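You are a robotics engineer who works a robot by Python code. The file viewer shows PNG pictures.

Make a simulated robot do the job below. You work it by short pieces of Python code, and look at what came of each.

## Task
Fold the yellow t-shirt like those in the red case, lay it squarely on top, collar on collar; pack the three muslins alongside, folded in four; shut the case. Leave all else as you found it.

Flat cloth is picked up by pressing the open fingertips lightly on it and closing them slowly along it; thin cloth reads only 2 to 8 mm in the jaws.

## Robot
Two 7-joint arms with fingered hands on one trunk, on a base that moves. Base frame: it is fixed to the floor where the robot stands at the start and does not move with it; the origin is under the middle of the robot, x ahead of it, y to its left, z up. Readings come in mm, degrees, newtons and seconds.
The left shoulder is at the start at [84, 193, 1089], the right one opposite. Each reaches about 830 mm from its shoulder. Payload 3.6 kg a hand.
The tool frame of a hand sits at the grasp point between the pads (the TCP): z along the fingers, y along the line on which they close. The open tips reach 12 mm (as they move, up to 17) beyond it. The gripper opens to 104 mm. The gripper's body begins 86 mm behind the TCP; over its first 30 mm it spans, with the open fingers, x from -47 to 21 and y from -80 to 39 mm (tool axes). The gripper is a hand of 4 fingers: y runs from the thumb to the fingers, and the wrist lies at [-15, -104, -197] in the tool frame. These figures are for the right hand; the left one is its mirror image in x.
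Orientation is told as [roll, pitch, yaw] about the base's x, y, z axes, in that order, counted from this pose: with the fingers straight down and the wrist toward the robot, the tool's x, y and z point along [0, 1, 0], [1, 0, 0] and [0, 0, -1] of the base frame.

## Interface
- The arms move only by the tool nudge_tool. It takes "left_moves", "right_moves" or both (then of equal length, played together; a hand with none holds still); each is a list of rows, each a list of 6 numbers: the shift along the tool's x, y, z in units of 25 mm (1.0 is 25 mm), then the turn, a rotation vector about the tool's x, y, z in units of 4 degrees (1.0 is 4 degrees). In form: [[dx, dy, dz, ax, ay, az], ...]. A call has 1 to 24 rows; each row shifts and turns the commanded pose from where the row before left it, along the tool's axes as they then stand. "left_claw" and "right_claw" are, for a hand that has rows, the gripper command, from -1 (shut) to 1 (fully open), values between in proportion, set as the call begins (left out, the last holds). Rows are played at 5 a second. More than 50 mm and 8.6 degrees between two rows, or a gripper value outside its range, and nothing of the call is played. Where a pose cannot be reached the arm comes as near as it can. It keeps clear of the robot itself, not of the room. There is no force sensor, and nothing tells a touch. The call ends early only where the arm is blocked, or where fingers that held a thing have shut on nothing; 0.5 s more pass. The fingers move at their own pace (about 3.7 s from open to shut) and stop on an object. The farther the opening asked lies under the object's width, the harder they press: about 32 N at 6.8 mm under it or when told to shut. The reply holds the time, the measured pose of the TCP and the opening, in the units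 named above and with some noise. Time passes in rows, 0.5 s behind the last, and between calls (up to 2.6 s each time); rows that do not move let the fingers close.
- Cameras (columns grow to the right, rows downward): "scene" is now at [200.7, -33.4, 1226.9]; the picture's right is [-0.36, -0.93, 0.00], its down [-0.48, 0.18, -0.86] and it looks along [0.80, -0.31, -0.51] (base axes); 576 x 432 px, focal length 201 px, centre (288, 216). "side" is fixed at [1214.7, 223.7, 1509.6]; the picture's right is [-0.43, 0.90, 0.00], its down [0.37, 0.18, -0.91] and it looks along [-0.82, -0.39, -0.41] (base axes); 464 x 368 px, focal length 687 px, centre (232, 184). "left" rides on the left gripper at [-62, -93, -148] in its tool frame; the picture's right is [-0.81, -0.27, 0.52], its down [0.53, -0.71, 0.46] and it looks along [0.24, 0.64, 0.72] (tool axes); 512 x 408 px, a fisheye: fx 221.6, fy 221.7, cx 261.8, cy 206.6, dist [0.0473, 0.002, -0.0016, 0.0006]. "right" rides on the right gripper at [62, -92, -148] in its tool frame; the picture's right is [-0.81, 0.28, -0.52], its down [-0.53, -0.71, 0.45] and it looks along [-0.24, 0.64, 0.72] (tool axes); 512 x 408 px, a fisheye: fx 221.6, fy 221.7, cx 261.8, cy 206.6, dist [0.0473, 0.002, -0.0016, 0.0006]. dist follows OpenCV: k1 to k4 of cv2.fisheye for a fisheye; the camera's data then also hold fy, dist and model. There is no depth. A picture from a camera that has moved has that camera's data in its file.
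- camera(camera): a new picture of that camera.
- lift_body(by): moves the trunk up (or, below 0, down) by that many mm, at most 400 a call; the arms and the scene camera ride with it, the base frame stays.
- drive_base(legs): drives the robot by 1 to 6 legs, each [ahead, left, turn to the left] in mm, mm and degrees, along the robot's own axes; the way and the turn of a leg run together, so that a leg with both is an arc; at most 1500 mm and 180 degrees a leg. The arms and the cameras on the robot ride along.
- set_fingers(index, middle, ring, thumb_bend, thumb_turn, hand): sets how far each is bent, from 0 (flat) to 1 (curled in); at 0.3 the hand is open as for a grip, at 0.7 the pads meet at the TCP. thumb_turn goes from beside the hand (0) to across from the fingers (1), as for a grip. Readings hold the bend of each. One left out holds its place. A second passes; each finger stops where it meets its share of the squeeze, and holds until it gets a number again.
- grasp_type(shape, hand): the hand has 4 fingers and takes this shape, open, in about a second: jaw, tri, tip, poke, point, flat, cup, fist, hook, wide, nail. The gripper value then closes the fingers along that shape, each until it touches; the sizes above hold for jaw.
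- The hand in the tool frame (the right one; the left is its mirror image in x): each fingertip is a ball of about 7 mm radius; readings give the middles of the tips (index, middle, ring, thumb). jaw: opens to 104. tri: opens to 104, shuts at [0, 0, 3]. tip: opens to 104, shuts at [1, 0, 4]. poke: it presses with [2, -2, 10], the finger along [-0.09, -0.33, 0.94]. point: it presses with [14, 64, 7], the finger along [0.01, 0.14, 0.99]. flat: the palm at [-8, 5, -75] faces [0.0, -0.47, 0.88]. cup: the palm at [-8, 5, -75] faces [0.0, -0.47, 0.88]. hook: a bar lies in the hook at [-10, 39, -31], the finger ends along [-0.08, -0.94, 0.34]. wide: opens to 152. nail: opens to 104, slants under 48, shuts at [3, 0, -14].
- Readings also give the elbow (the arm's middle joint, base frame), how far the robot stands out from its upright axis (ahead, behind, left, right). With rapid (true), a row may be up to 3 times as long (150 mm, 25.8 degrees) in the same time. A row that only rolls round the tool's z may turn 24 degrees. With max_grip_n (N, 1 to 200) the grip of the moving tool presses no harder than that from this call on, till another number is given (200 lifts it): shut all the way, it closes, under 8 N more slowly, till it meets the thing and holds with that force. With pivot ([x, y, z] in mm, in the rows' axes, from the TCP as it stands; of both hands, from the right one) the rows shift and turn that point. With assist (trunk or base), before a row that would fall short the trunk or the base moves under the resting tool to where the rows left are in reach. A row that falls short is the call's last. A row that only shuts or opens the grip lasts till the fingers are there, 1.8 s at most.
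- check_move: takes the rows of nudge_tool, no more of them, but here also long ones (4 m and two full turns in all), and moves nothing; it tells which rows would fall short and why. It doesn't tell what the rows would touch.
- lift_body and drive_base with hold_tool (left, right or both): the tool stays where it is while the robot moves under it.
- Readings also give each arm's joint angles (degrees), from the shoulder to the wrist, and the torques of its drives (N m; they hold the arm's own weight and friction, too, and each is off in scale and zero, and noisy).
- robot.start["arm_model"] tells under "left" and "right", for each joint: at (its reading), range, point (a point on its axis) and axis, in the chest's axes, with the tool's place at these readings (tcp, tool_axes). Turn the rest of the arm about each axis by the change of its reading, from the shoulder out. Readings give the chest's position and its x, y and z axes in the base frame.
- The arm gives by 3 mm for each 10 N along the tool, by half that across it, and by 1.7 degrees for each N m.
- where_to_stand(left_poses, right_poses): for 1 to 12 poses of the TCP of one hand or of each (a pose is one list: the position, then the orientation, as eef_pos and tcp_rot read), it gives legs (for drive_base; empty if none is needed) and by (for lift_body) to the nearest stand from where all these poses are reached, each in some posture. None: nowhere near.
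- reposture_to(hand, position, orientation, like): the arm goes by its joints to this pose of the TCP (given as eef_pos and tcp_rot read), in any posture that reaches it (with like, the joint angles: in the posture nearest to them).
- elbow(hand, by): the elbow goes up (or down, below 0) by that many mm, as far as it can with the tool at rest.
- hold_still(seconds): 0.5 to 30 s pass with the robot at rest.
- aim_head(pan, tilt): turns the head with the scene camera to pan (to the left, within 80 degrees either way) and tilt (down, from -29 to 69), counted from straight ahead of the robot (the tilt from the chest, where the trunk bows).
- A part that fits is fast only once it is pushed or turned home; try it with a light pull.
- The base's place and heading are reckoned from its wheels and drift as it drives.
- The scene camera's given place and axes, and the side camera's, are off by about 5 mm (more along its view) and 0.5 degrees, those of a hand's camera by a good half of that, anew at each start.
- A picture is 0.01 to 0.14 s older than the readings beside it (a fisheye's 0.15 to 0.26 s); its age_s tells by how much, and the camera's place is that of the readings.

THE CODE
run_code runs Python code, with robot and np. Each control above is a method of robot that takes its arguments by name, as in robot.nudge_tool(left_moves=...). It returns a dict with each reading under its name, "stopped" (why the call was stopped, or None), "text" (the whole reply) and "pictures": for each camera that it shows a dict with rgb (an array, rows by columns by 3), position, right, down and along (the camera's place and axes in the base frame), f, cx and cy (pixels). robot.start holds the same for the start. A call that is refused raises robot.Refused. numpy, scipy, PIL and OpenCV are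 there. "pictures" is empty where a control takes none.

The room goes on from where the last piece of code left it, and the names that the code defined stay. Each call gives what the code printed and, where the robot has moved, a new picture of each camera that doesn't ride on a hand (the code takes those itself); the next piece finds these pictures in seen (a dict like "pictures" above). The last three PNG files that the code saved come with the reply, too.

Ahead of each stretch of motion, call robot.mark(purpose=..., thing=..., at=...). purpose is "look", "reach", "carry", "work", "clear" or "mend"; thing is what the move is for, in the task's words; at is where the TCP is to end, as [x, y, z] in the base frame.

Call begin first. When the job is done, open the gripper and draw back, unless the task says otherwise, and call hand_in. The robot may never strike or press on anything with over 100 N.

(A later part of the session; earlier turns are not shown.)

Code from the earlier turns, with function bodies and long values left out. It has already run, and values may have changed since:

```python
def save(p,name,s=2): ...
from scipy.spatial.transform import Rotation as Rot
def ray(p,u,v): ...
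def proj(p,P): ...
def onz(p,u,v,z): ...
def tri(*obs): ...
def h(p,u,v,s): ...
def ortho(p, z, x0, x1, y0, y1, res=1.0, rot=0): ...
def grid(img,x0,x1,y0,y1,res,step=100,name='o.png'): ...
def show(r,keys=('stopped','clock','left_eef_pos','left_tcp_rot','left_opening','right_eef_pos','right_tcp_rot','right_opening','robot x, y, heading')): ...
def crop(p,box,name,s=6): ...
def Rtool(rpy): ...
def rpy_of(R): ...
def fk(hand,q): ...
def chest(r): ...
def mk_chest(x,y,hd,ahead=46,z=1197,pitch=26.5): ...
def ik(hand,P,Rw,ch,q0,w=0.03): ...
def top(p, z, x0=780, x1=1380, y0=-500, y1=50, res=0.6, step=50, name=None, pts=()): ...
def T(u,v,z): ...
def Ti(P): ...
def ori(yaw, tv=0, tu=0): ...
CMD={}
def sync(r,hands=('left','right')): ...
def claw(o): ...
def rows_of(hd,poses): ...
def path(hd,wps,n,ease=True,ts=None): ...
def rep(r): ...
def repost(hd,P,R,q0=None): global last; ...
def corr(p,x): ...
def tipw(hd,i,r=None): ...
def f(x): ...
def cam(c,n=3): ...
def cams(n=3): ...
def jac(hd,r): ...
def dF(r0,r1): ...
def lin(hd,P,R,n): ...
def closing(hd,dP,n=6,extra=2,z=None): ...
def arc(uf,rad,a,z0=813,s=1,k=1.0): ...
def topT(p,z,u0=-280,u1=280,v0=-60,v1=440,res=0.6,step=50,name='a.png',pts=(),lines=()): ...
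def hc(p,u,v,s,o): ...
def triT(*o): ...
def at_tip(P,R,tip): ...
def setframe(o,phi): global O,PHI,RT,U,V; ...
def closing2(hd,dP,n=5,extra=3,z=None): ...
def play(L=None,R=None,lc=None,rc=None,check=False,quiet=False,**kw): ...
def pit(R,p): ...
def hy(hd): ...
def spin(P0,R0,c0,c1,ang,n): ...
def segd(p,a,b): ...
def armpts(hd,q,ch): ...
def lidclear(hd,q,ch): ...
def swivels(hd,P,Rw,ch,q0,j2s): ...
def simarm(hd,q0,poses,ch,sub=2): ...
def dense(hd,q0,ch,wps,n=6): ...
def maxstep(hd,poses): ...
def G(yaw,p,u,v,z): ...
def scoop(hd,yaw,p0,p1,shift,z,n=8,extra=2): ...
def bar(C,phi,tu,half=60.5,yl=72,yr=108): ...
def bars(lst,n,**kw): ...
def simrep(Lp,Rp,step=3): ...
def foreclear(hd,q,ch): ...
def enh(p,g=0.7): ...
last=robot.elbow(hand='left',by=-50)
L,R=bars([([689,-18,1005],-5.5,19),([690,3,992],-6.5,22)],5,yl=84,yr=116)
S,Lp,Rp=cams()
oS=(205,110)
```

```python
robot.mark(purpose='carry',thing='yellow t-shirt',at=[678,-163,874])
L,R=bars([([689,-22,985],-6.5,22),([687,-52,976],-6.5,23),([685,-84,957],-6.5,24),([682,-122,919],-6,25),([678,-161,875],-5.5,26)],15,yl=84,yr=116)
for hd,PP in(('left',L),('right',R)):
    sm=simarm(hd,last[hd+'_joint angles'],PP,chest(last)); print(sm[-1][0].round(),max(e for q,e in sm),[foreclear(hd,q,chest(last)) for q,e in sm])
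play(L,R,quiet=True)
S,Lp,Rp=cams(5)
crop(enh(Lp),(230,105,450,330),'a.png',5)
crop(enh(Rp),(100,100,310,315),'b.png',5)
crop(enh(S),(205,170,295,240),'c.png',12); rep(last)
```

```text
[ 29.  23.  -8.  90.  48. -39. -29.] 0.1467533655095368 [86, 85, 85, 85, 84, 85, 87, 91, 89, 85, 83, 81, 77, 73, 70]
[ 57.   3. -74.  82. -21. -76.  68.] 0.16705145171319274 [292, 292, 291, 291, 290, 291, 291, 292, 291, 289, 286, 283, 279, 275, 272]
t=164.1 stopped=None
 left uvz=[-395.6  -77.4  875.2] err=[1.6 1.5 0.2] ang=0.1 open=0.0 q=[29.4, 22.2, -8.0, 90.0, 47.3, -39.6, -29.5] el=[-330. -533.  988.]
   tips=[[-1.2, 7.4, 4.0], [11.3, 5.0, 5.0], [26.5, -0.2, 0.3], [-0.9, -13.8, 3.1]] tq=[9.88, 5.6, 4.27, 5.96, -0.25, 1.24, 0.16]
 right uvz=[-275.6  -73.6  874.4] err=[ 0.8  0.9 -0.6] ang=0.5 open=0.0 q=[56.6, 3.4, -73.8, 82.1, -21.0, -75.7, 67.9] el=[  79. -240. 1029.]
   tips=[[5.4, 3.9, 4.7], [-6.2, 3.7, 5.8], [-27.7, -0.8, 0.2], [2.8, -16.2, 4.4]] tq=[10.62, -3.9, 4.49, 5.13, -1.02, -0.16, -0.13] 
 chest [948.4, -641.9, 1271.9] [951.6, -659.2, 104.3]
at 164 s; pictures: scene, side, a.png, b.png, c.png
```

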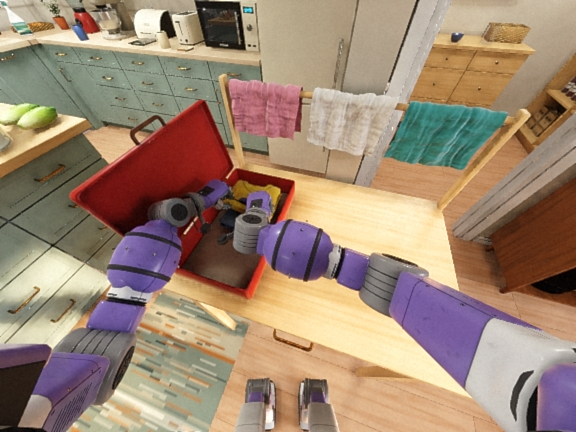

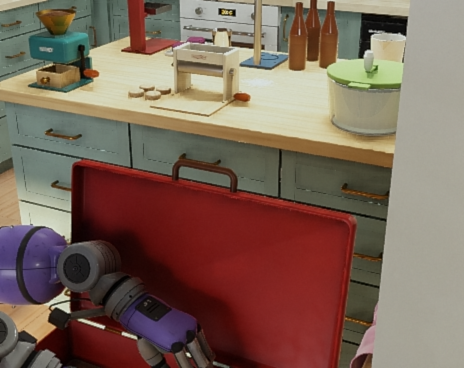

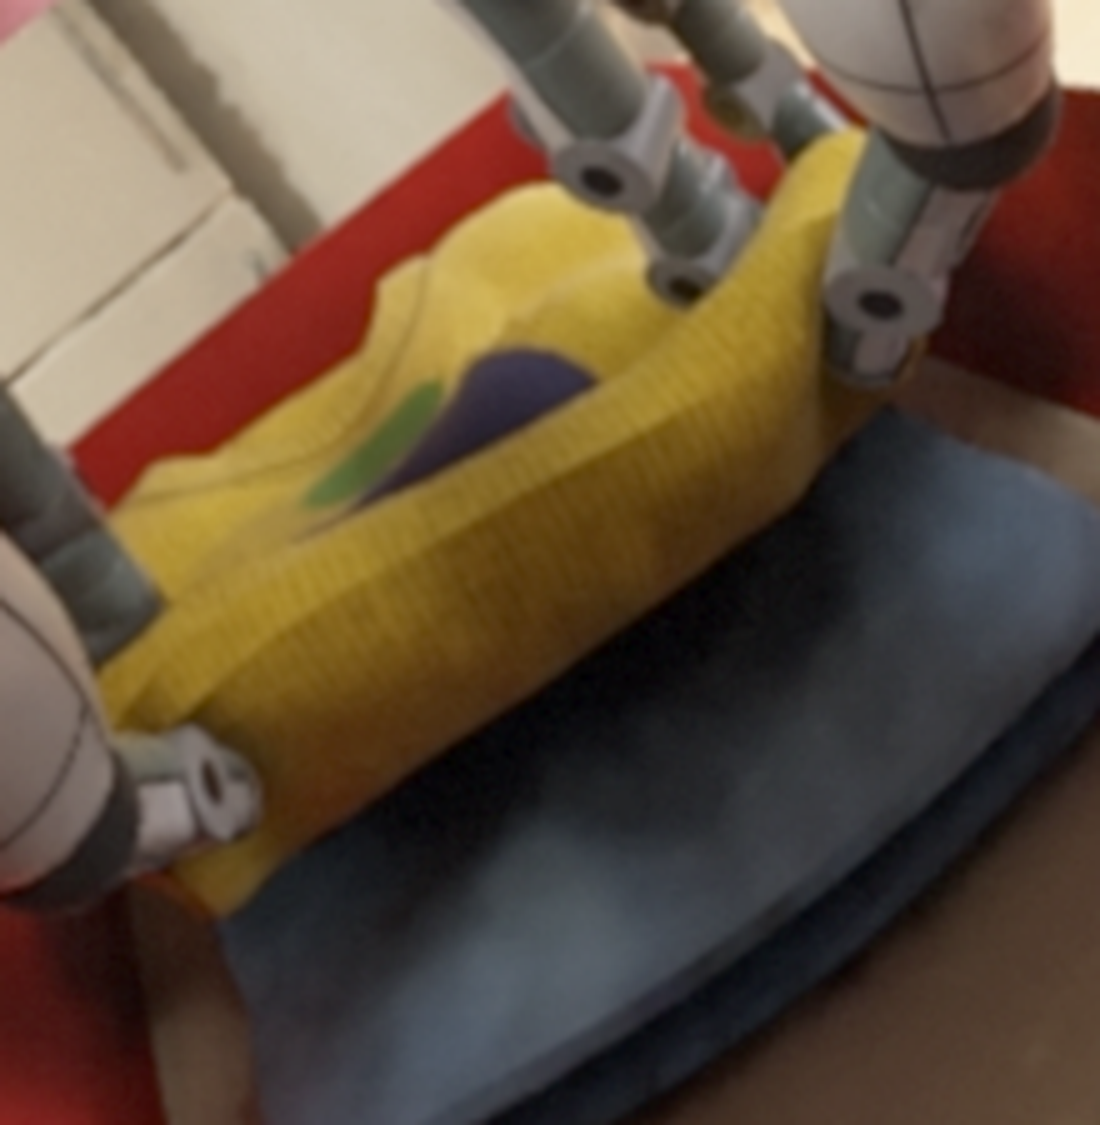

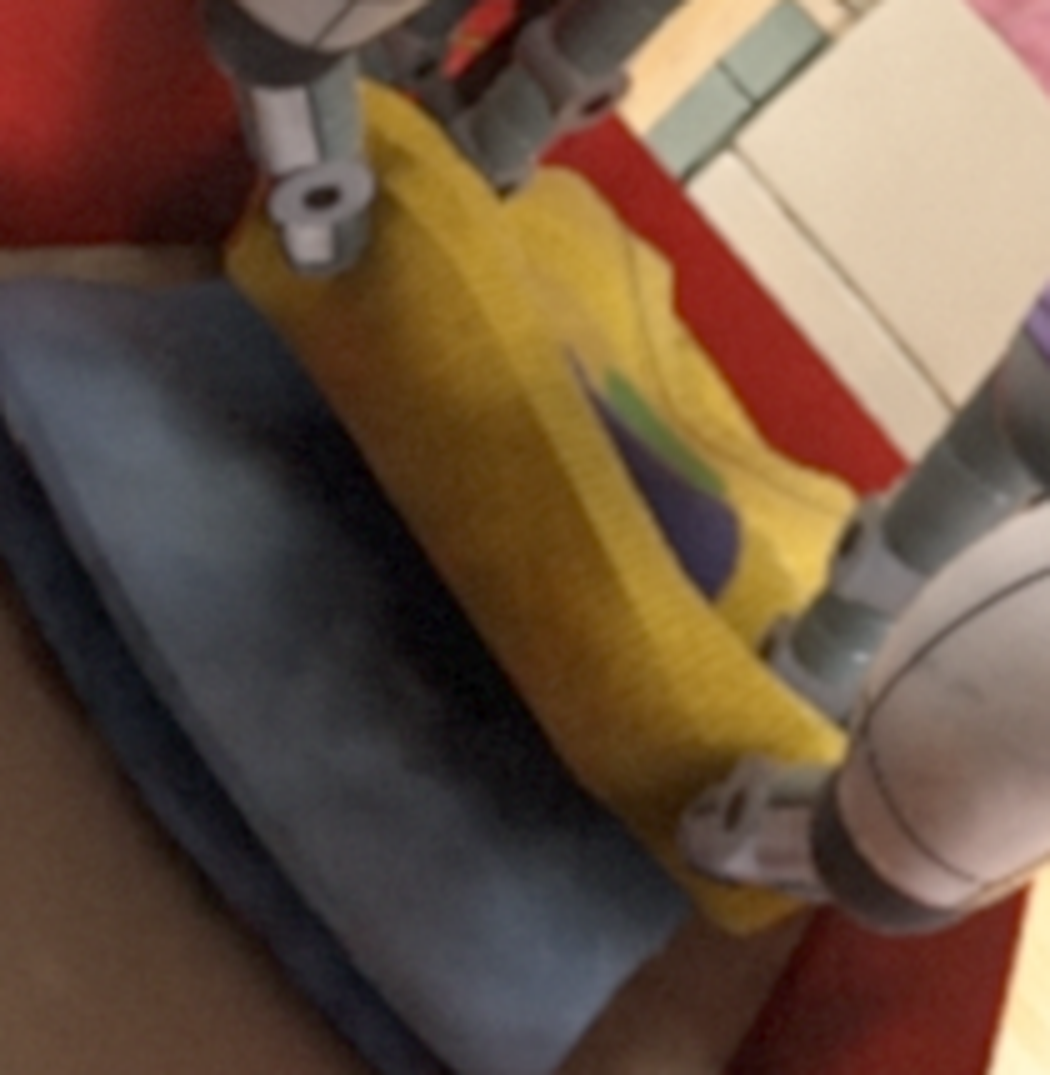

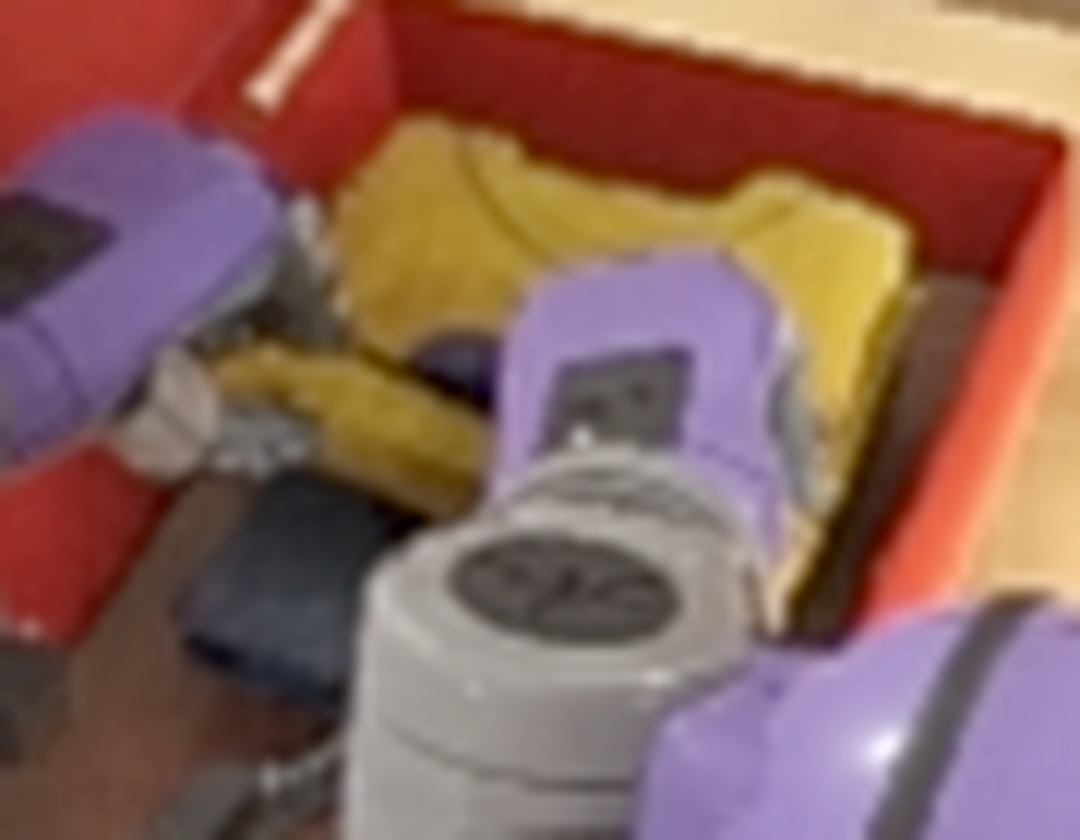

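```python
oL=(230,105);oR=(100,100);oS=(205,170)
print('neck R',tri(hc(Lp,378,280,5,oL),hc(Rp,850,488,5,oR),hc(S,765,178,12,oS)))
print('neck L',tri(hc(Lp,152,463,5,oL),hc(Rp,672,265,5,oR),hc(S,515,145,12,oS)))
print('leaf L end',tri(hc(Lp,305,500,5,oL),hc(Rp,608,372,5,oR)))
for z in(850,860):
    print(z,'shoulderL',onz(*hc(S,405,120,12,oS),z).round(),onz(*hc(S,335,210,12,oS),z).round(),'shoulderR',onz(*hc(S,905,235,12,oS),z).round(),onz(*hc(S,870,400,12,oS),z).round(), 'Rcam shL',onz(*hc(Rp,565,168,5,oR),z).round(),'Lcam shR',onz(*hc(Lp,520,185,5,oL),z).round())
print('lip top', tri(hc(Lp,500,445,5,oL),hc(Rp,625,470,5,oR)))
for hd in('left','right'): print([tipw(hd,i).round() for i in range(4)])
```

```text
neck R (array([714.4, -33.4, 867.4]), [0.5, 0.8, 0.2])
neck L (array([637.8, -45.5, 873.5]), [0.8, 1.1, 0.2])
leaf L end (array([ 660. , -108.9,  867.7]), [0.1, 0.1])
850 shoulderL [587. -21. 850.] [582. -65. 850.] shoulderR [758. -30. 850.] [767. -98. 850.] Rcam shL [571.  15. 850.] Lcam shR [775.  -2. 850.]
860 shoulderL [593. -31. 860.] [589. -74. 860.] shoulderR [761. -40. 860.] [ 770. -107.  860.] Rcam shL [583. -16. 860.] Lcam shR [764. -29. 860.]
lip top (array([ 686.3, -167.9,  883.5]), [1.4, 1.3])
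[array([ 622., -146.,  875.]), array([ 610., -145.,  873.]), array([ 594., -149.,  876.]), array([ 618., -165.,  866.])]
[array([ 733., -162.,  871.]), array([ 744., -158.,  872.]), array([ 765., -158.,  879.]), array([ 742., -179.,  864.])]
at 164 s; pictures: none, as the robot has not moved
```

```python
setframe((0,0),0)
def RB(phi,tu,yaw): return Rot.from_euler('z',phi,degrees=True).as_matrix()@Rot.from_euler('x',tu,degrees=True).as_matrix()@Rtool([0,0,yaw])
tipL=[2.5,27,4]; tipR=[-2.5,27,4]
WL=[];WR=[]
for (y,z,tu,dx) in[(-150,882,23,2),(-172,882,19,5),(-188,874,16,7),(-197,859,14,8),(-198,848,13,8)]:
    WL.append(at_tip([620+dx,y+5,z],RB(-4,tu,84),tipL)); WR.append(at_tip([731+dx*.5,y-3,z],RB(-4,tu,114),tipR))
L=[CMD['left']]*4+path('left',WL,11); R=[CMD['right']]*4+path('right',WR,11)
for hd,PP in(('left',L),('right',R)):
    sm=simarm(hd,last[hd+'_joint angles'],PP,chest(last)); print(sm[-1][0].round(),max(e for q,e in sm),[foreclear(hd,q,chest(last)) for q,e in sm],[lidclear(hd,q,chest(last)) for q,e in sm]); print([p[0].round() for p in PP[3::2]])
cl=lambda P,R,s: P+R@np.array([s*62,-93,-148])
print([np.linalg.norm(cl(*a,-1)-cl(*b,1)).round() for a,b in zip(L,R)],cl(*L[-1],-1),cl(*R[-1],1))
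```

```text
[ 23.  23.  -6. 100.  37. -53. -18.] 0.12468851926630056 [70, 70, 70, 70, 72, 75, 78, 80, 83, 84, 84, 85, 84, 82, 81] [70, 70, 70, 70, 72, 75, 78, 80, 83, 84, 84, 85, 84, 82, 81]
[array([ 618., -155.,  875.]), array([ 619., -165.,  875.]), array([ 621., -181.,  876.]), array([ 624., -200.,  876.]), array([ 625., -215.,  865.]), array([ 626., -220.,  851.])]
[ 52.   4. -72.  88. -13. -80.  66.] 0.10995600610282077 [272, 272, 272, 272, 273, 274, 275, 275, 276, 277, 277, 276, 276, 275, 275] [202, 202, 202, 202, 202, 203, 203, 204, 205, 207, 208, 209, 210, 211, 212]
[array([ 738., -167.,  875.]), array([ 739., -174.,  875.]), array([ 740., -188.,  877.]), array([ 741., -208.,  876.]), array([ 742., -223.,  865.]), array([ 742., -227.,  851.])]
[np.float64(55.0), np.float64(55.0), np.float64(55.0), np.float64(55.0), np.float64(54.0), np.float64(52.0), np.float64(50.0), np.float64(49.0), np.float64(49.0), np.float64(48.0), np.float64(47.0), np.float64(47.0), np.float64(47.0), np.float64(47.0), np.float64(47.0)] [ 668.5 -353.3  967.7] [ 713.3 -366.5  965.5]
at 164 s; pictures: none, as the robot has not moved
```

```python
WL=[];WR=[]
for (y,z,tu,dx) in[(-150,882,23,1),(-172,882,19,3),(-188,874,16,5),(-197,859,14,5),(-198,848,13,5)]:
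    WL.append(at_tip([620+dx,y+5,z],RB(-4,tu,84),tipL)); WR.append(at_tip([731+dx*.6,y-3,z],RB(-4,tu,116),tipR))
L=[CMD['left']]*4+path('left',WL,11); R=[CMD['right']]*4+path('right',WR,11)
print([np.linalg.norm(cl(*a,-1)-cl(*b,1)).round() for a,b in zip(L,R)])
robot.mark(purpose='work',thing='yellow t-shirt',at=list(map(float,R[-1][0].round())))
play(L,R,lc=40,rc=40)
S,Lp,Rp=cams(3)
save(enh(Lp),'l.png',2); save(enh(Rp),'r.png',2)
crop(enh(S),(205,170,295,240),'c.png',12)
```

```text
[np.float64(55.0), np.float64(55.0), np.float64(55.0), np.float64(55.0), np.float64(55.0), np.float64(55.0), np.float64(55.0), np.float64(55.0), np.float64(54.0), np.float64(54.0), np.float64(53.0), np.float64(53.0), np.float64(53.0), np.float64(53.0), np.float64(53.0)]
t=168.5 stopped=None
 left uvz=[ 623.6 -218.9  845.9] err=[0.8 1.3 0.1] ang=0.3 open=41.2 q=[23.0, 23.9, -6.7, 98.8, 38.1, -52.5, -18.6] el=[ 623. -647.  985.]
   tips=[[-5.2, 26.9, 4.2], [10.9, 26.7, 4.4], [28.2, 26.8, -0.2], [0.4, -28.3, 1.9]] tq=[7.54, 3.77, 2.96, 6.09, -0.05, 0.76, 0.25]
 right uvz=[ 742.9 -226.5  845.4] err=[ 1.1  0.7 -0.8] ang=0.2 open=39.3 q=[51.9, 4.7, -71.9, 88.5, -11.8, -78.4, 64.9] el=[1081. -395. 1015.]
   tips=[[6.1, 27.0, 4.8], [-10.3, 26.7, 4.4], [-27.8, 27.0, 0.4], [0.4, -28.2, 2.0]] tq=[9.91, -4.64, 4.11, 6.29, -0.81, 0.26, -0.05] 
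 chest [948.5, -642.3, 1272.6] [951.6, -659.2, 104.3]
at 169 s; pictures: scene, side, l.png, r.png, c.png
```

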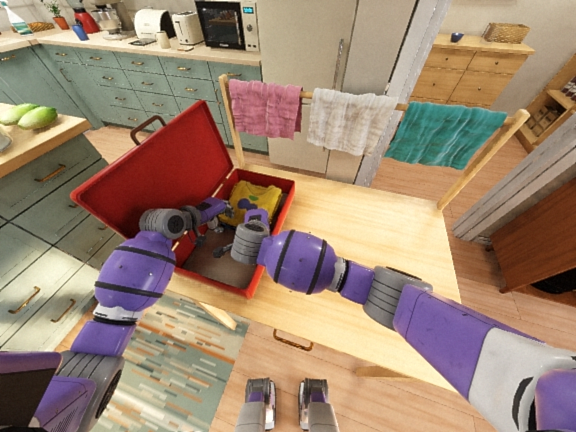

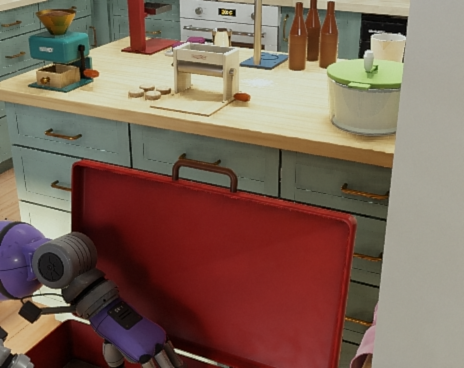

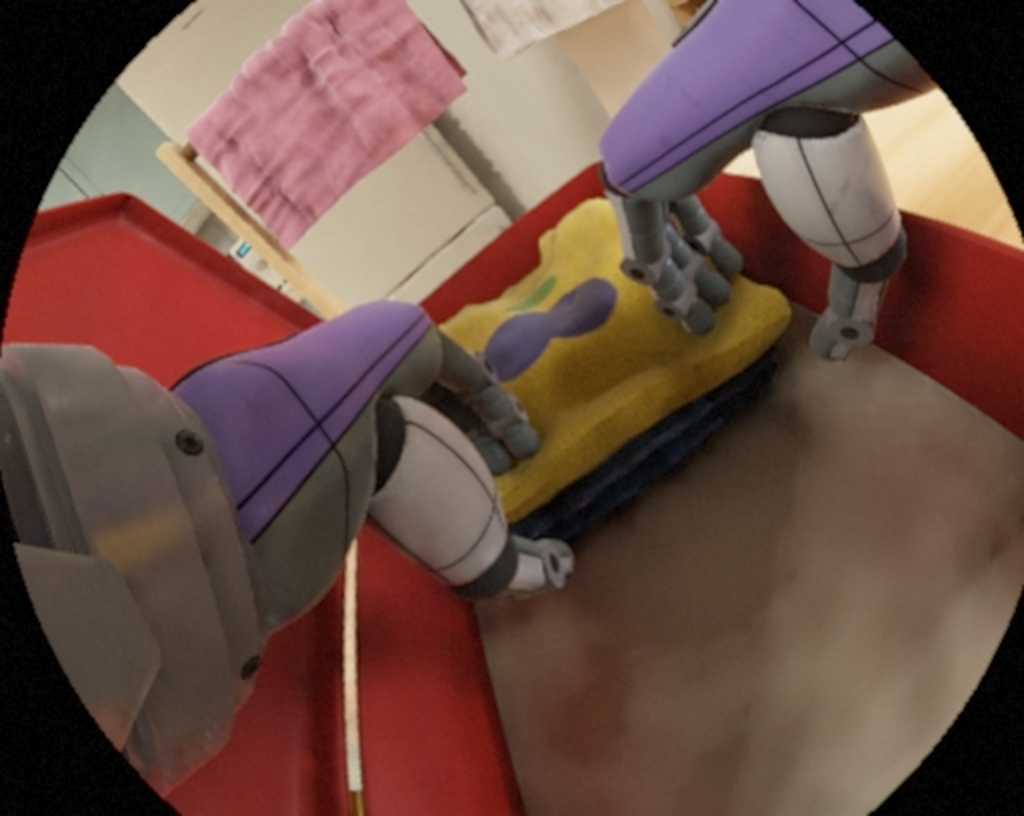

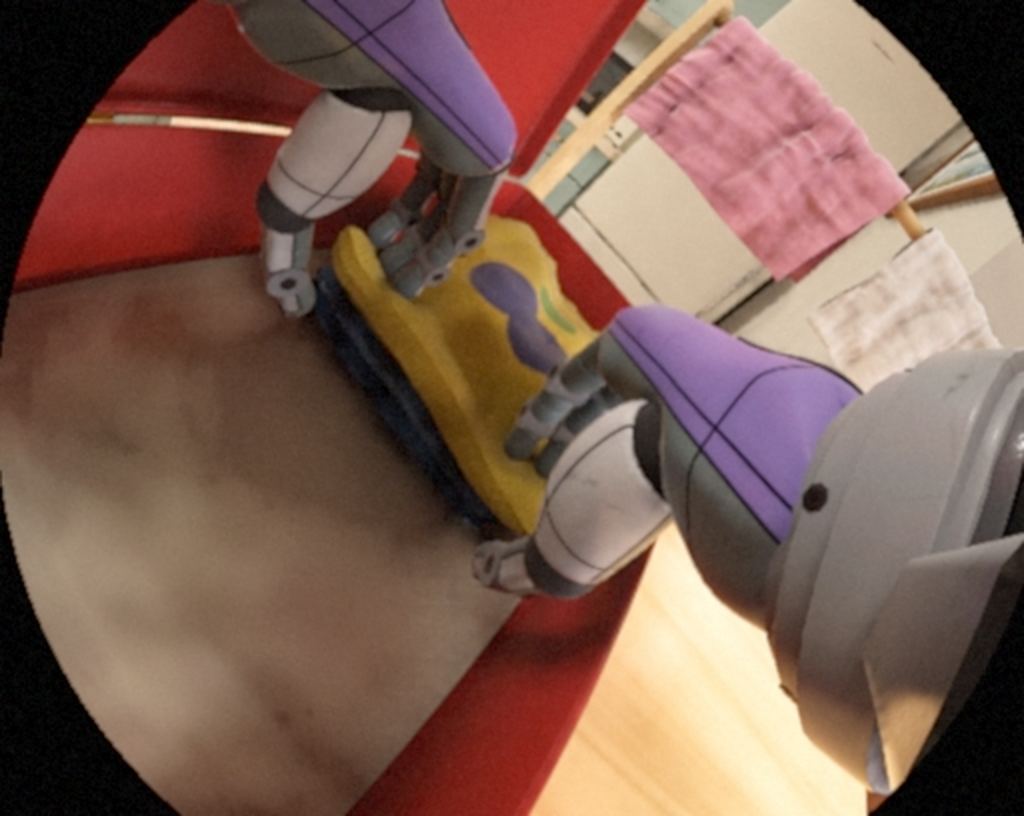

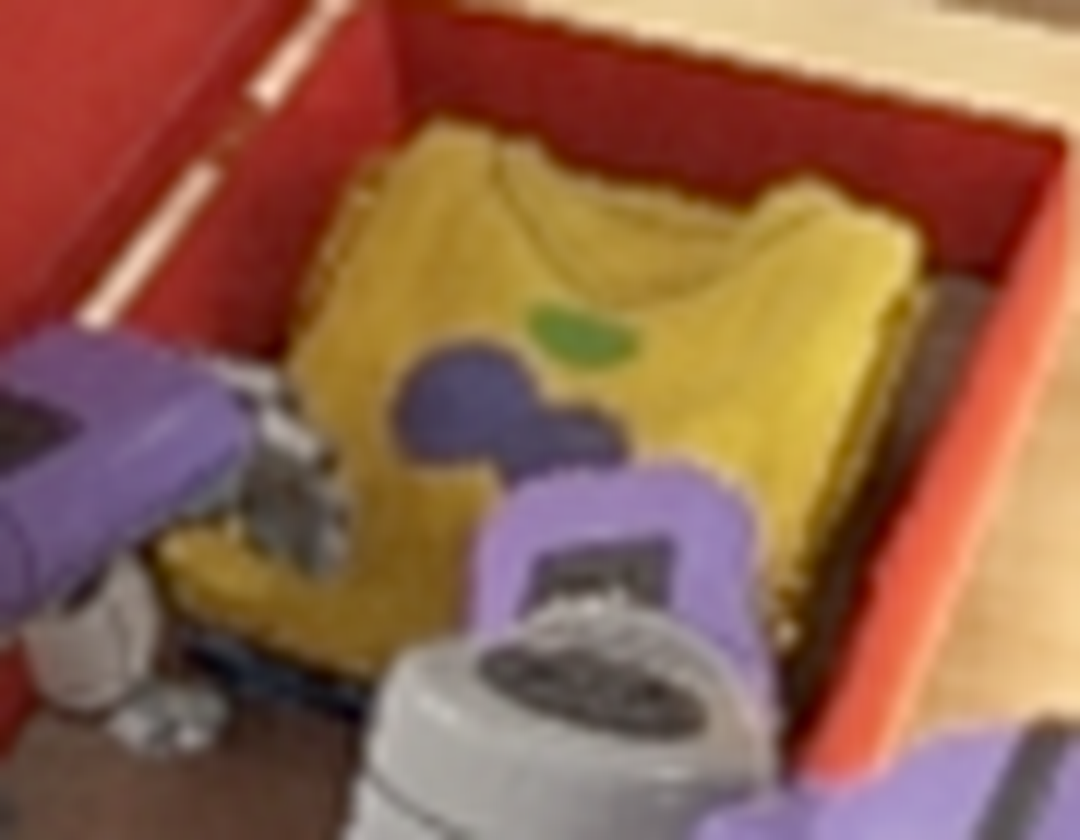

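```python
RL=RB(-2,0,77);RR=RB(-2,0,109)
L=path('left',[([622,-212,885],RB(-3,11,82)),([619,-160,905],RB(-2,5,79)),([617,-110,893],RL),([617,-106,851],RL)],15)
R=path('right',[([741,-219,885],RB(-3,11,114)),([738,-165,905],RB(-2,5,111)),([736,-114,893],RR),([736,-110,851],RR)],15)
L+=L[-1:];R+=R[-1:]
for hd,PP in(('left',L),('right',R)):
    sm=simarm(hd,last[hd+'_joint angles'],PP,chest(last)); print(sm[-1][0].round(),max(e for q,e in sm),min(foreclear(hd,q,chest(last)) for q,e in sm),min(lidclear(hd,q,chest(last)) for q,e in sm))
print([np.linalg.norm(cl(*a,-1)-cl(*b,1)).round() for a,b in zip(L,R)])
S,Lp,Rp=cams(5); PA=(S,Lp,Rp)
crop(S,(215,65,535,185),'a.png',4)
crop(Lp,(70,0,360,140),'b.png',4)
crop(Rp,(295,0,512,200),'c.png',5)
```

```text
[ 56.  16. -17.  60.  39. -61. -27.] 0.14187607227194846 77 71
[ 65.  -3. -58.  58.   9. -65.  52.] 0.13431052982943595 277 197
[np.float64(53.0), np.float64(53.0), np.float64(53.0), np.float64(53.0), np.float64(52.0), np.float64(52.0), np.float64(52.0), np.float64(52.0), np.float64(52.0), np.float64(52.0), np.float64(51.0), np.float64(51.0), np.float64(51.0), np.float64(51.0), np.float64(51.0), np.float64(51.0)]
at 169 s; pictures: a.png, b.png, c.png
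```

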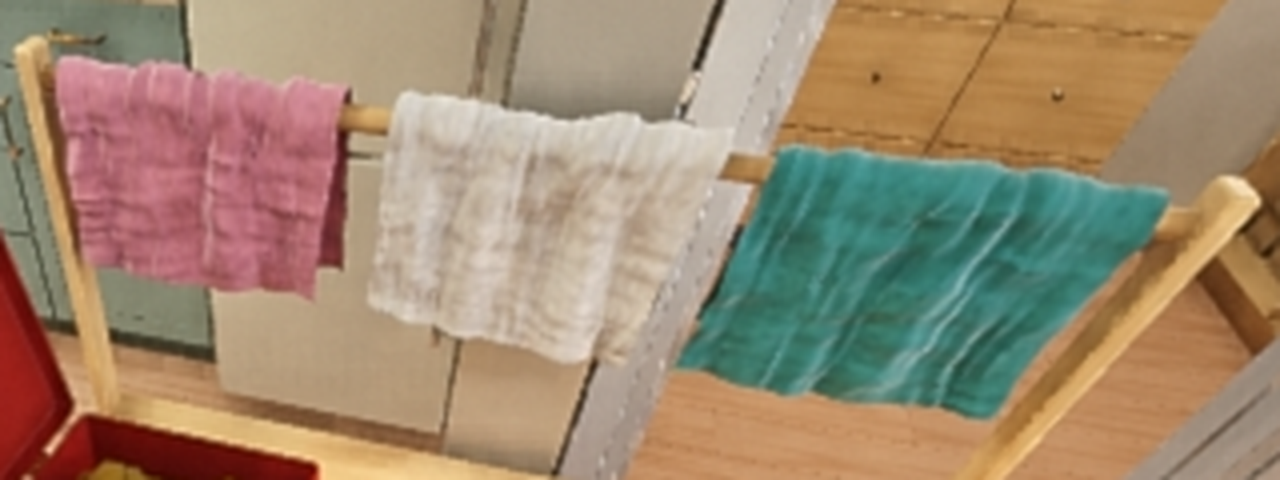

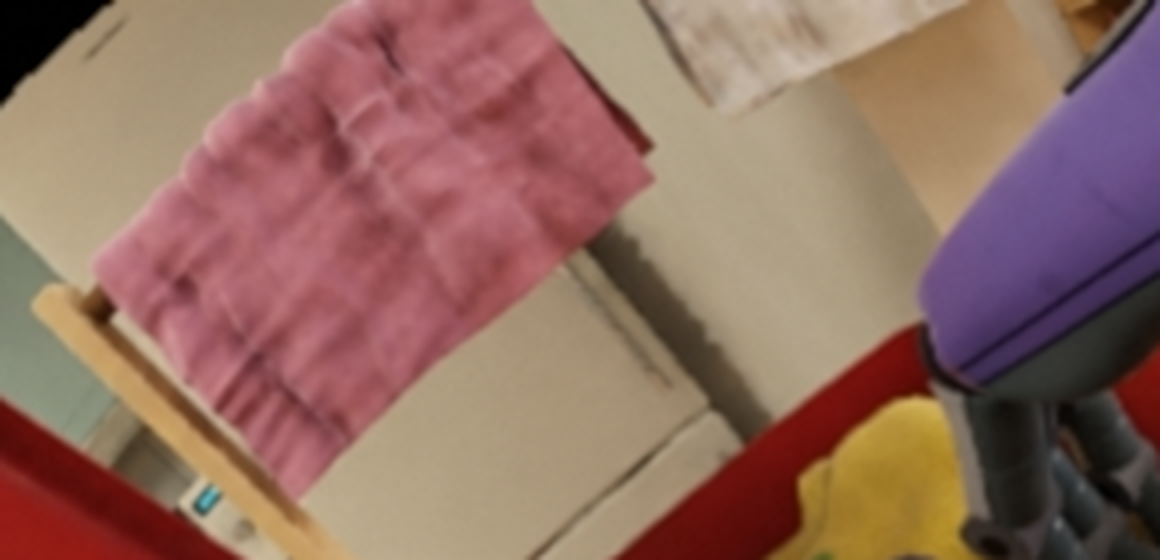

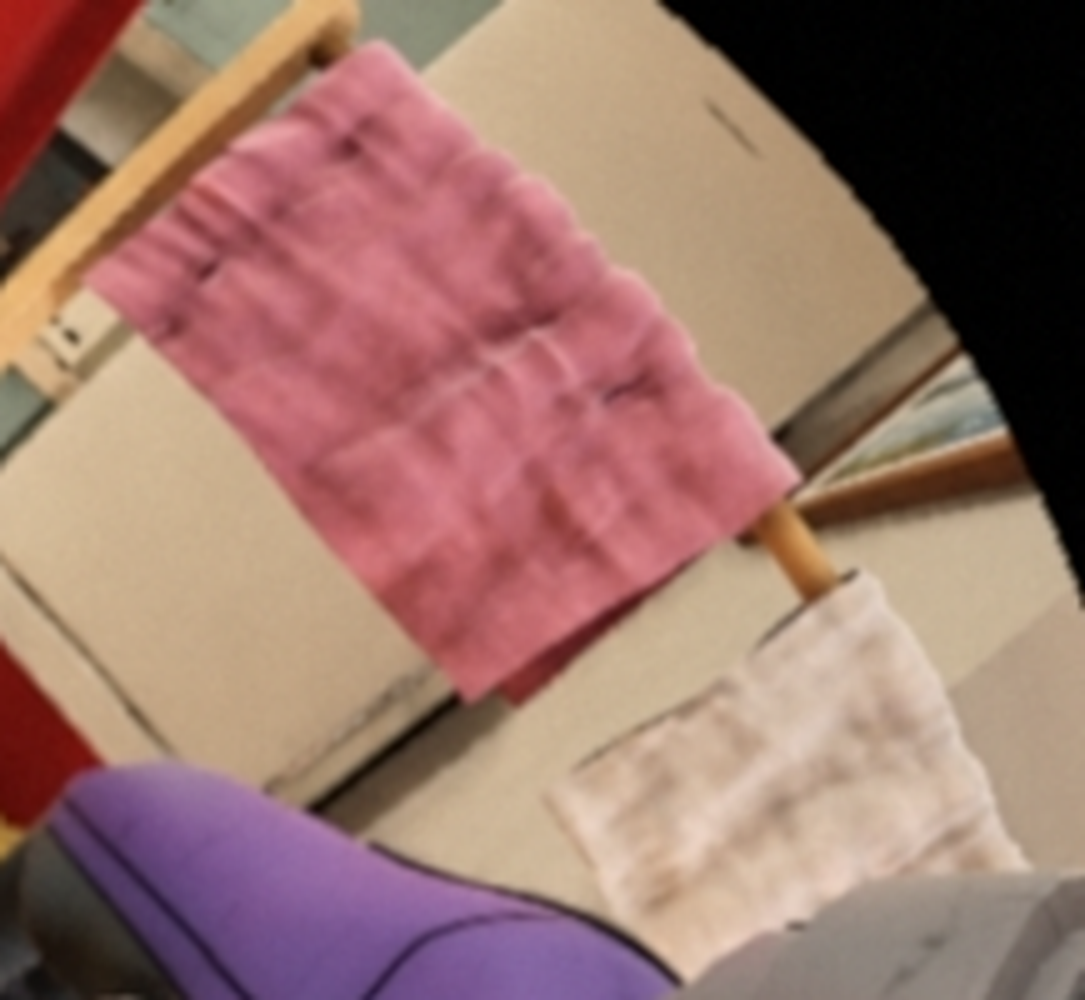

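```python
RR=RB(-2,0,110)
R=path('right',[([741,-219,885],RB(-3,11,115)),([738,-165,905],RB(-2,5,112)),([736,-114,893],RR),([736,-110,851],RR)],15); R+=R[-1:]
robot.mark(purpose='work',thing='yellow t-shirt',at=[736,-110,851])
play(L,R,lc=104,rc=104)
oS=(215,65);oL=(70,0);oR=(295,0); S,Lp,Rp=PA
print('pink front BR',tri(hc(S,315,300,4,oS),hc(Lp,655,178,4,oL),hc(Rp,470,700,5,oR)))
print('pink back BR',tri(hc(S,343,269,4,oS),hc(Lp,653,150,4,oL),hc(Rp,516,707,5,oR)))
print('pink front BL',tri(hc(S,82,263,4,oS),hc(Lp,297,500,4,oL),hc(Rp,85,282,5,oR)))
print('pink top R',tri(hc(S,345,87,4,oS),hc(Rp,800,480,5,oR)))
print('pink top L',tri(hc(S,57,60,4,oS),hc(Lp,95,268,4,oL),hc(Rp,372,42,5,oR)))
print('rail R of pink',tri(hc(S,388,122,4,oS),hc(Rp,825,587,5,oR)),tri(hc(S,345,118,4,oS),hc(Rp,772,515,5,oR)))
print('white BL',tri(hc(S,368,303,4,oS),hc(Lp,727,115,4,oL),hc(Rp,547,795,5,oR)))
print('white TL',tri(hc(S,402,93,4,oS),hc(Rp,862,570,5,oR)))
S,Lp,Rp=cams(3)
save(enh(Lp),'l.png',2); save(enh(Rp),'r.png',2)
```

```text
t=172.2 stopped=None
 left uvz=[ 618.6 -105.   851. ] err=[1.6 1.  0. ] ang=0.4 open=103.0 q=[55.7, 15.8, -16.9, 60.5, 38.5, -61.2, -26.4] el=[ 630. -488. 1047.]
   tips=[[-6.0, 58.2, 2.4], [10.6, 58.7, 4.6], [27.3, 61.0, 0.5], [0.4, -59.4, 2.0]] tq=[13.91, 2.05, 2.47, 5.91, 0.04, 0.51, 0.24]
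 right uvz=[ 737.2 -109.1  850.7] err=[ 1.2  0.9 -0.3] ang=0.4 open=98.7 q=[66.2, -1.7, -60.5, 58.5, 11.9, -64.4, 52.3] el=[1035. -347. 1073.]
   tips=[[5.9, 57.7, 2.8], [-11.3, 59.5, 4.3], [-27.2, 59.8, 0.4], [-0.4, -59.2, 1.5]] tq=[13.87, -4.34, 4.08, 5.36, -0.54, 0.52, -0.06] 
 chest [948.5, -642.1, 1272.2] [951.6, -659.2, 104.3]
pink front BR (array([776.1,  91.6, 984.6]), [0.3, 0.5, 1.0])
pink back BR (array([793.5, 124.3, 998.7]), [0.4, 0.8, 1.1])
pink front BL (array([551.3,  95.7, 984.5]), [0.1, 0.6, 0.7])
pink top R (array([ 792. ,  105.3, 1149.7]), [0.3, 0.4])
pink top L (array([ 556.6,  114.1, 1144.4]), [0.4, 1.2, 1.6])
rail R of pink (array([ 827.7,  100.1, 1131. ]), [0.1, 0.2]) (array([ 794.3,  101.8, 1130.1]), [0.1, 0.1])
white BL (array([823.7,  93.4, 988. ]), [0.3, 0.2, 0.5])
white TL (array([ 834.2,  105.2, 1149.8]), [0.3, 0.5])
at 172 s; pictures: scene, side, l.png, r.png
```

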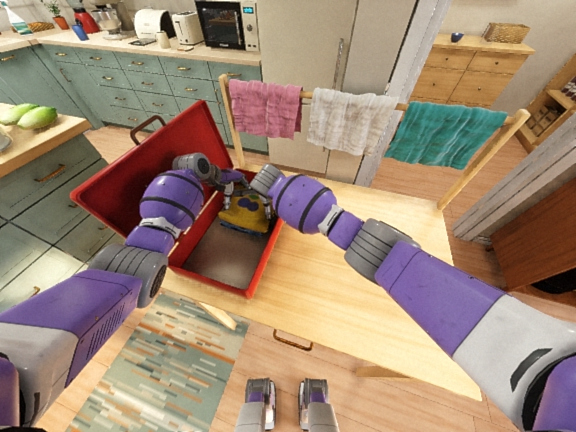

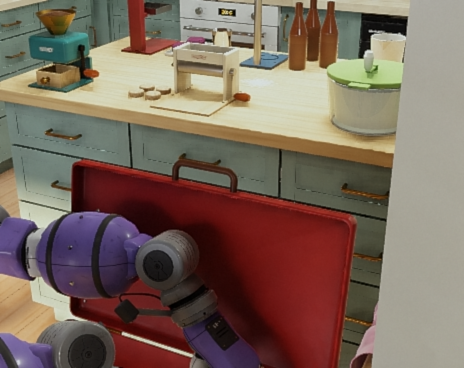

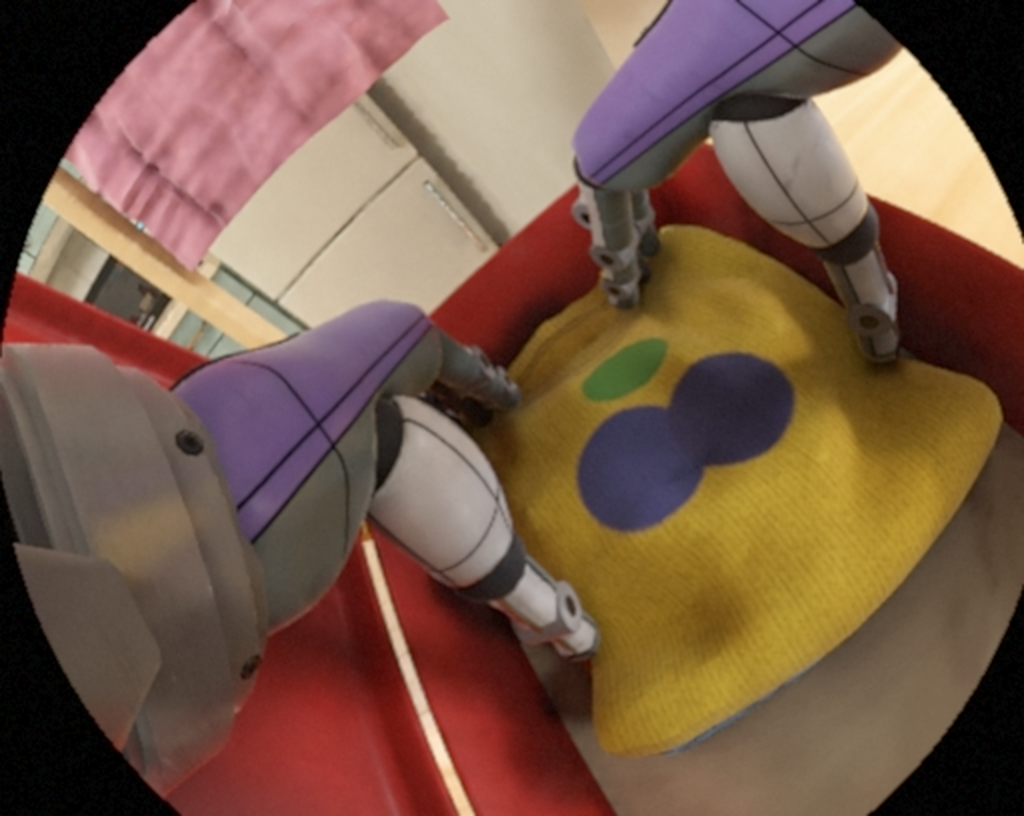

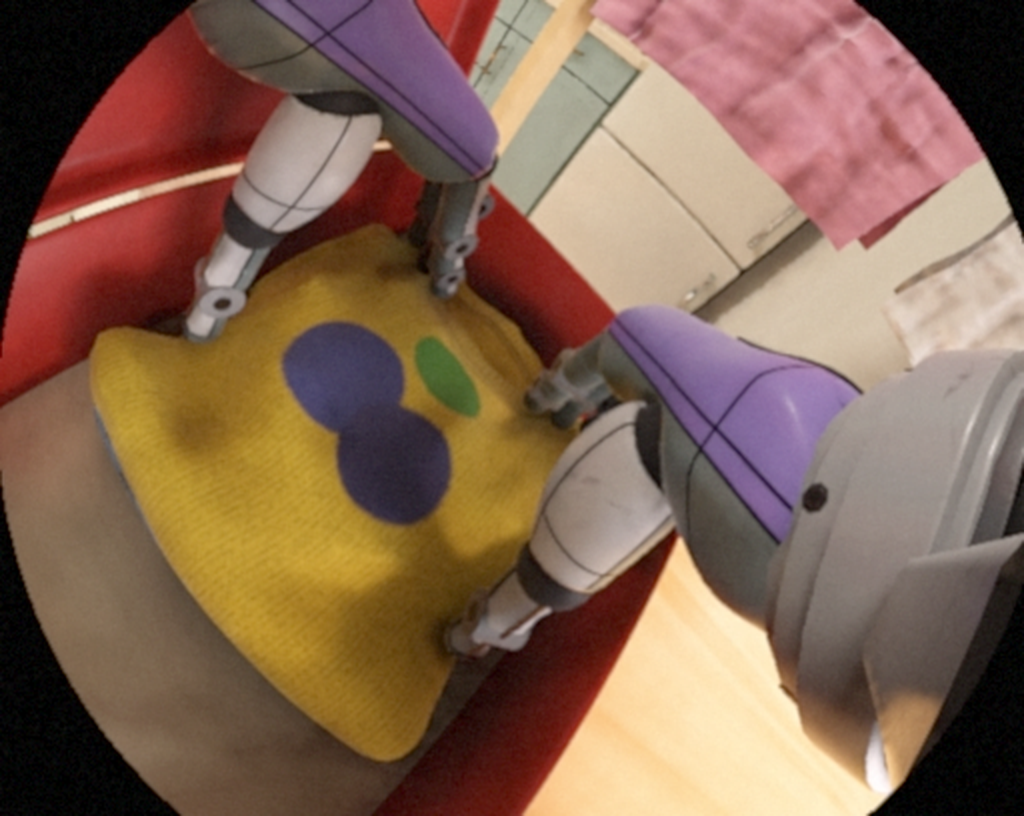

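```python
print(S['position'],S['along'],S['down'])
B=np.array([951.6,-659.2,0]); Hd=np.radians(104.3); fw=np.array([np.cos(Hd),np.sin(Hd),0]); lf=np.array([-fw[1],fw[0],0])
for z in (0,100,200,400,600,800):
    p=onz(S,260,380,z); q=onz(S,315,380,z); print(z,round((p-B)@fw),round((p-B)@lf),round((q-B)@lf))
print('table edge',onz(S,300,343,800),onz(S,160,286,800),onz(S,478,398,800))
print([k for k in robot.start.keys()])
print(robot.start['text'][:1500])
oS=(215,65);oL=(70,0);oR=(295,0); S0,Lp0,Rp0=PA
print('post L top',tri(hc(S0,33,42,4,oS),hc(Lp0,50,295,4,oL),hc(Rp0,335,0,5,oR)))
print('rail at post',tri(hc(S0,50,88,4,oS),hc(Lp0,92,312,4,oL),hc(Rp0,322,52,5,oR)))
save(S,'s.png',2)
```

```text
[ 924.  -543.9 1380.9] [-0.2  0.6 -0.8] [ 0.2 -0.8 -0.6]
0 83 147 -146
100 85 136 -136
200 88 125 -125
400 93 104 -105
600 98 82 -84
800 104 61 -63
table edge [ 938.5 -482.3  800. ] [ 517.7 -448.6  800. ] [1330.8 -483.1  800. ]
['stopped', 'text', 'clock', 'left_eef_pos', 'left_tcp_rot', 'left_opening', 'left_shape', 'left_bend', 'left_fingertips', 'left_joint angles', 'left_joint torques', 'left_elbow', 'right_eef_pos', 'right_tcp_rot', 'right_opening', 'right_shape', 'right_bend', 'right_fingertips', 'right_joint angles', 'right_joint torques', 'right_elbow', 'trunk travel left (down, up)', 'robot x, y, heading', 'stands out', 'chest position', 'chest axes', 'head pan, tilt', 'pictures', 'arm_model']
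clock: 0.0
left_eef_pos: [484.3, -21.4, 1204.6]
left_tcp_rot: [0.0, 0.1, 0.0]
left_opening: 103.6
left_shape: jaw
left_bend: [0.3, 0.3, 0.3, 0.3, 0.97]
left_fingertips: [[-5.8, 58.3, 2.5], [10.8, 59.2, 3.5], [27.9, 59.8, -0.3], [0.3, -58.6, 2.0]]
left_joint angles: [158.2, 15.3, -74.1, 87.3, 87.3, -105.3, 71.4]
left_joint torques: [12.18, 1.15, 5.41, -2.62, -0.78, 0.34, 0.27]
left_elbow: [332.0, 248.0, 1272.0]
right_eef_pos: [345.0, -328.1, 1109.8]
right_tcp_rot: [0.0, 0.0, 0.1]
right_opening: 103.6
right_shape: jaw
right_bend: [0.3, 0.3, 0.3, 0.3, 0.97]
right_fingertips: [[5.2, 57.7, 2.5], [-11.1, 59.4, 3.9], [-27.8, 59.4, 0.7], [0.2, -58.4, 2.0]]
right_joint angles: [84.1, 103.8, -4.4, 129.8, -73.4, 88.8, -142.7]
right_joint torques: [2.51, 4.49, 5.37, -3.85, -0.51, -0.36, -0.07]
right_elbow: [46.0, -496.0, 1157.0]
trunk travel left (down, up): [-320.0, 217.0]
robot x, y, heading: [-1.8, -0.3, 0.2]
stands out: [560.0, 280.0, 320.0, 570.0]
chest position: [66.9, -0.0, 1099.9]
chest axes: [[0.8362, 0.0, -0.5484], [0.0, 1.0, 0.0], [0.5484, 0.0, 0.8362]]
head pan, tilt: [-21.0, 30.8]
post L top (array([ 531.5,  120.8, 1153.3]), [1.5, 0.5, 1.9])
rail at post (array([ 545.5,  109.4, 1126.2]), [1.2, 1.3, 0.7])
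at 172 s; pictures: s.png
```

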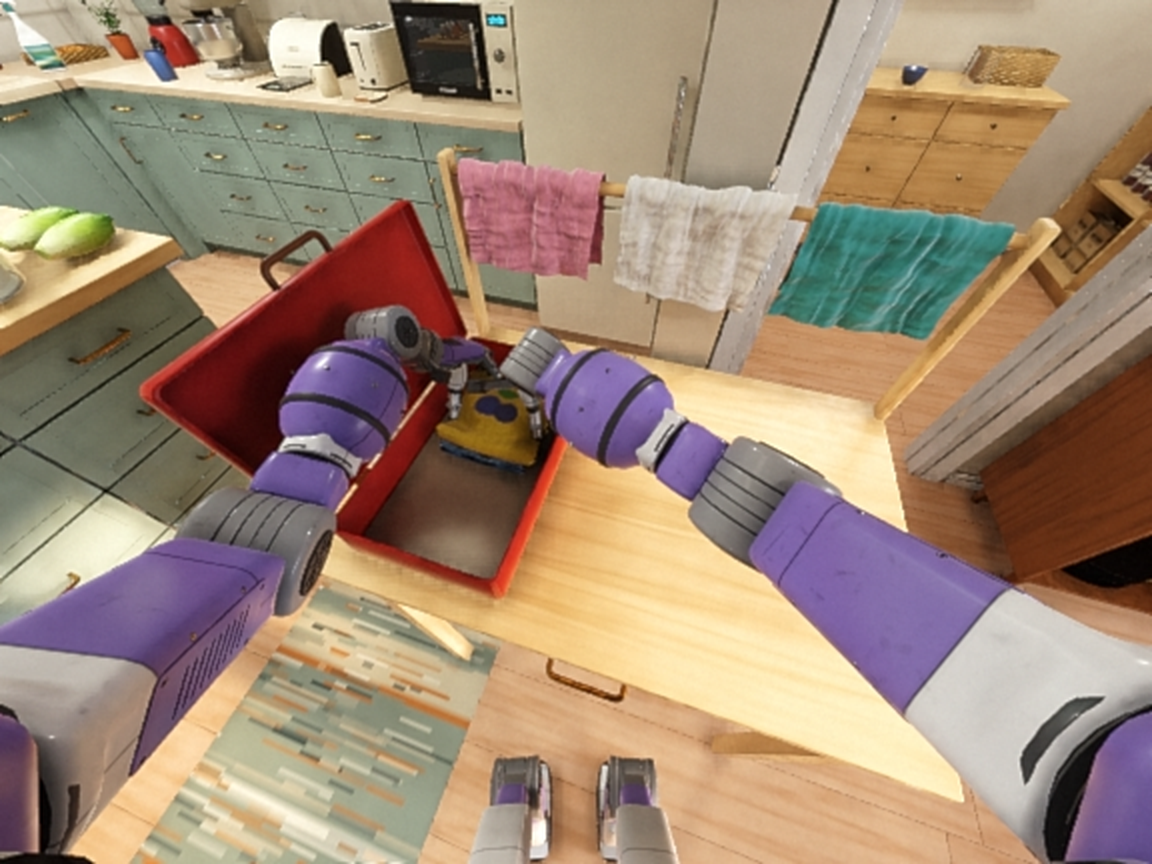

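```python
save(robot.start['pictures']['side'],'a.png',2)
crop(S,(220,310,400,432),'b.png',6)
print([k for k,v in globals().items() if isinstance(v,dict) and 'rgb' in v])
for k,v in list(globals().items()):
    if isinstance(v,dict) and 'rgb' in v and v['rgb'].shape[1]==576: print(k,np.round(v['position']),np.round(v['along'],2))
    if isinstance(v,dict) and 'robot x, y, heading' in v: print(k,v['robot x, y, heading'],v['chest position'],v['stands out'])
```

```text
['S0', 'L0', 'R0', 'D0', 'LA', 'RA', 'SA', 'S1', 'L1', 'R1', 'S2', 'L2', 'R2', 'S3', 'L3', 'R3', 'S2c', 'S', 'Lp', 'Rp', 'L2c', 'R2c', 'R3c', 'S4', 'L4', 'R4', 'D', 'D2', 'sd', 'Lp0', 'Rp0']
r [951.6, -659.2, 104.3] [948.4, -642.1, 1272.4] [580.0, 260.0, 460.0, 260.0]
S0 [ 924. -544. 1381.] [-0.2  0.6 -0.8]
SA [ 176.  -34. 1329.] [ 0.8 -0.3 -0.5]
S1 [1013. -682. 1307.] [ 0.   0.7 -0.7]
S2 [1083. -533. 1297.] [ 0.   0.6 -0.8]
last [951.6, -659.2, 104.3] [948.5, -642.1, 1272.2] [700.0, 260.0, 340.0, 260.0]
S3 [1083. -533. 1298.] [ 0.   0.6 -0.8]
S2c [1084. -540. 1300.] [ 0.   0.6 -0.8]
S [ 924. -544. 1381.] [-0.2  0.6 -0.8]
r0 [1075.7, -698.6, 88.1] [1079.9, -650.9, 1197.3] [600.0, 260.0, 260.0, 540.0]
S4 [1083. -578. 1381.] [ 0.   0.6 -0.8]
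at 172 s; pictures: a.png, b.png
```

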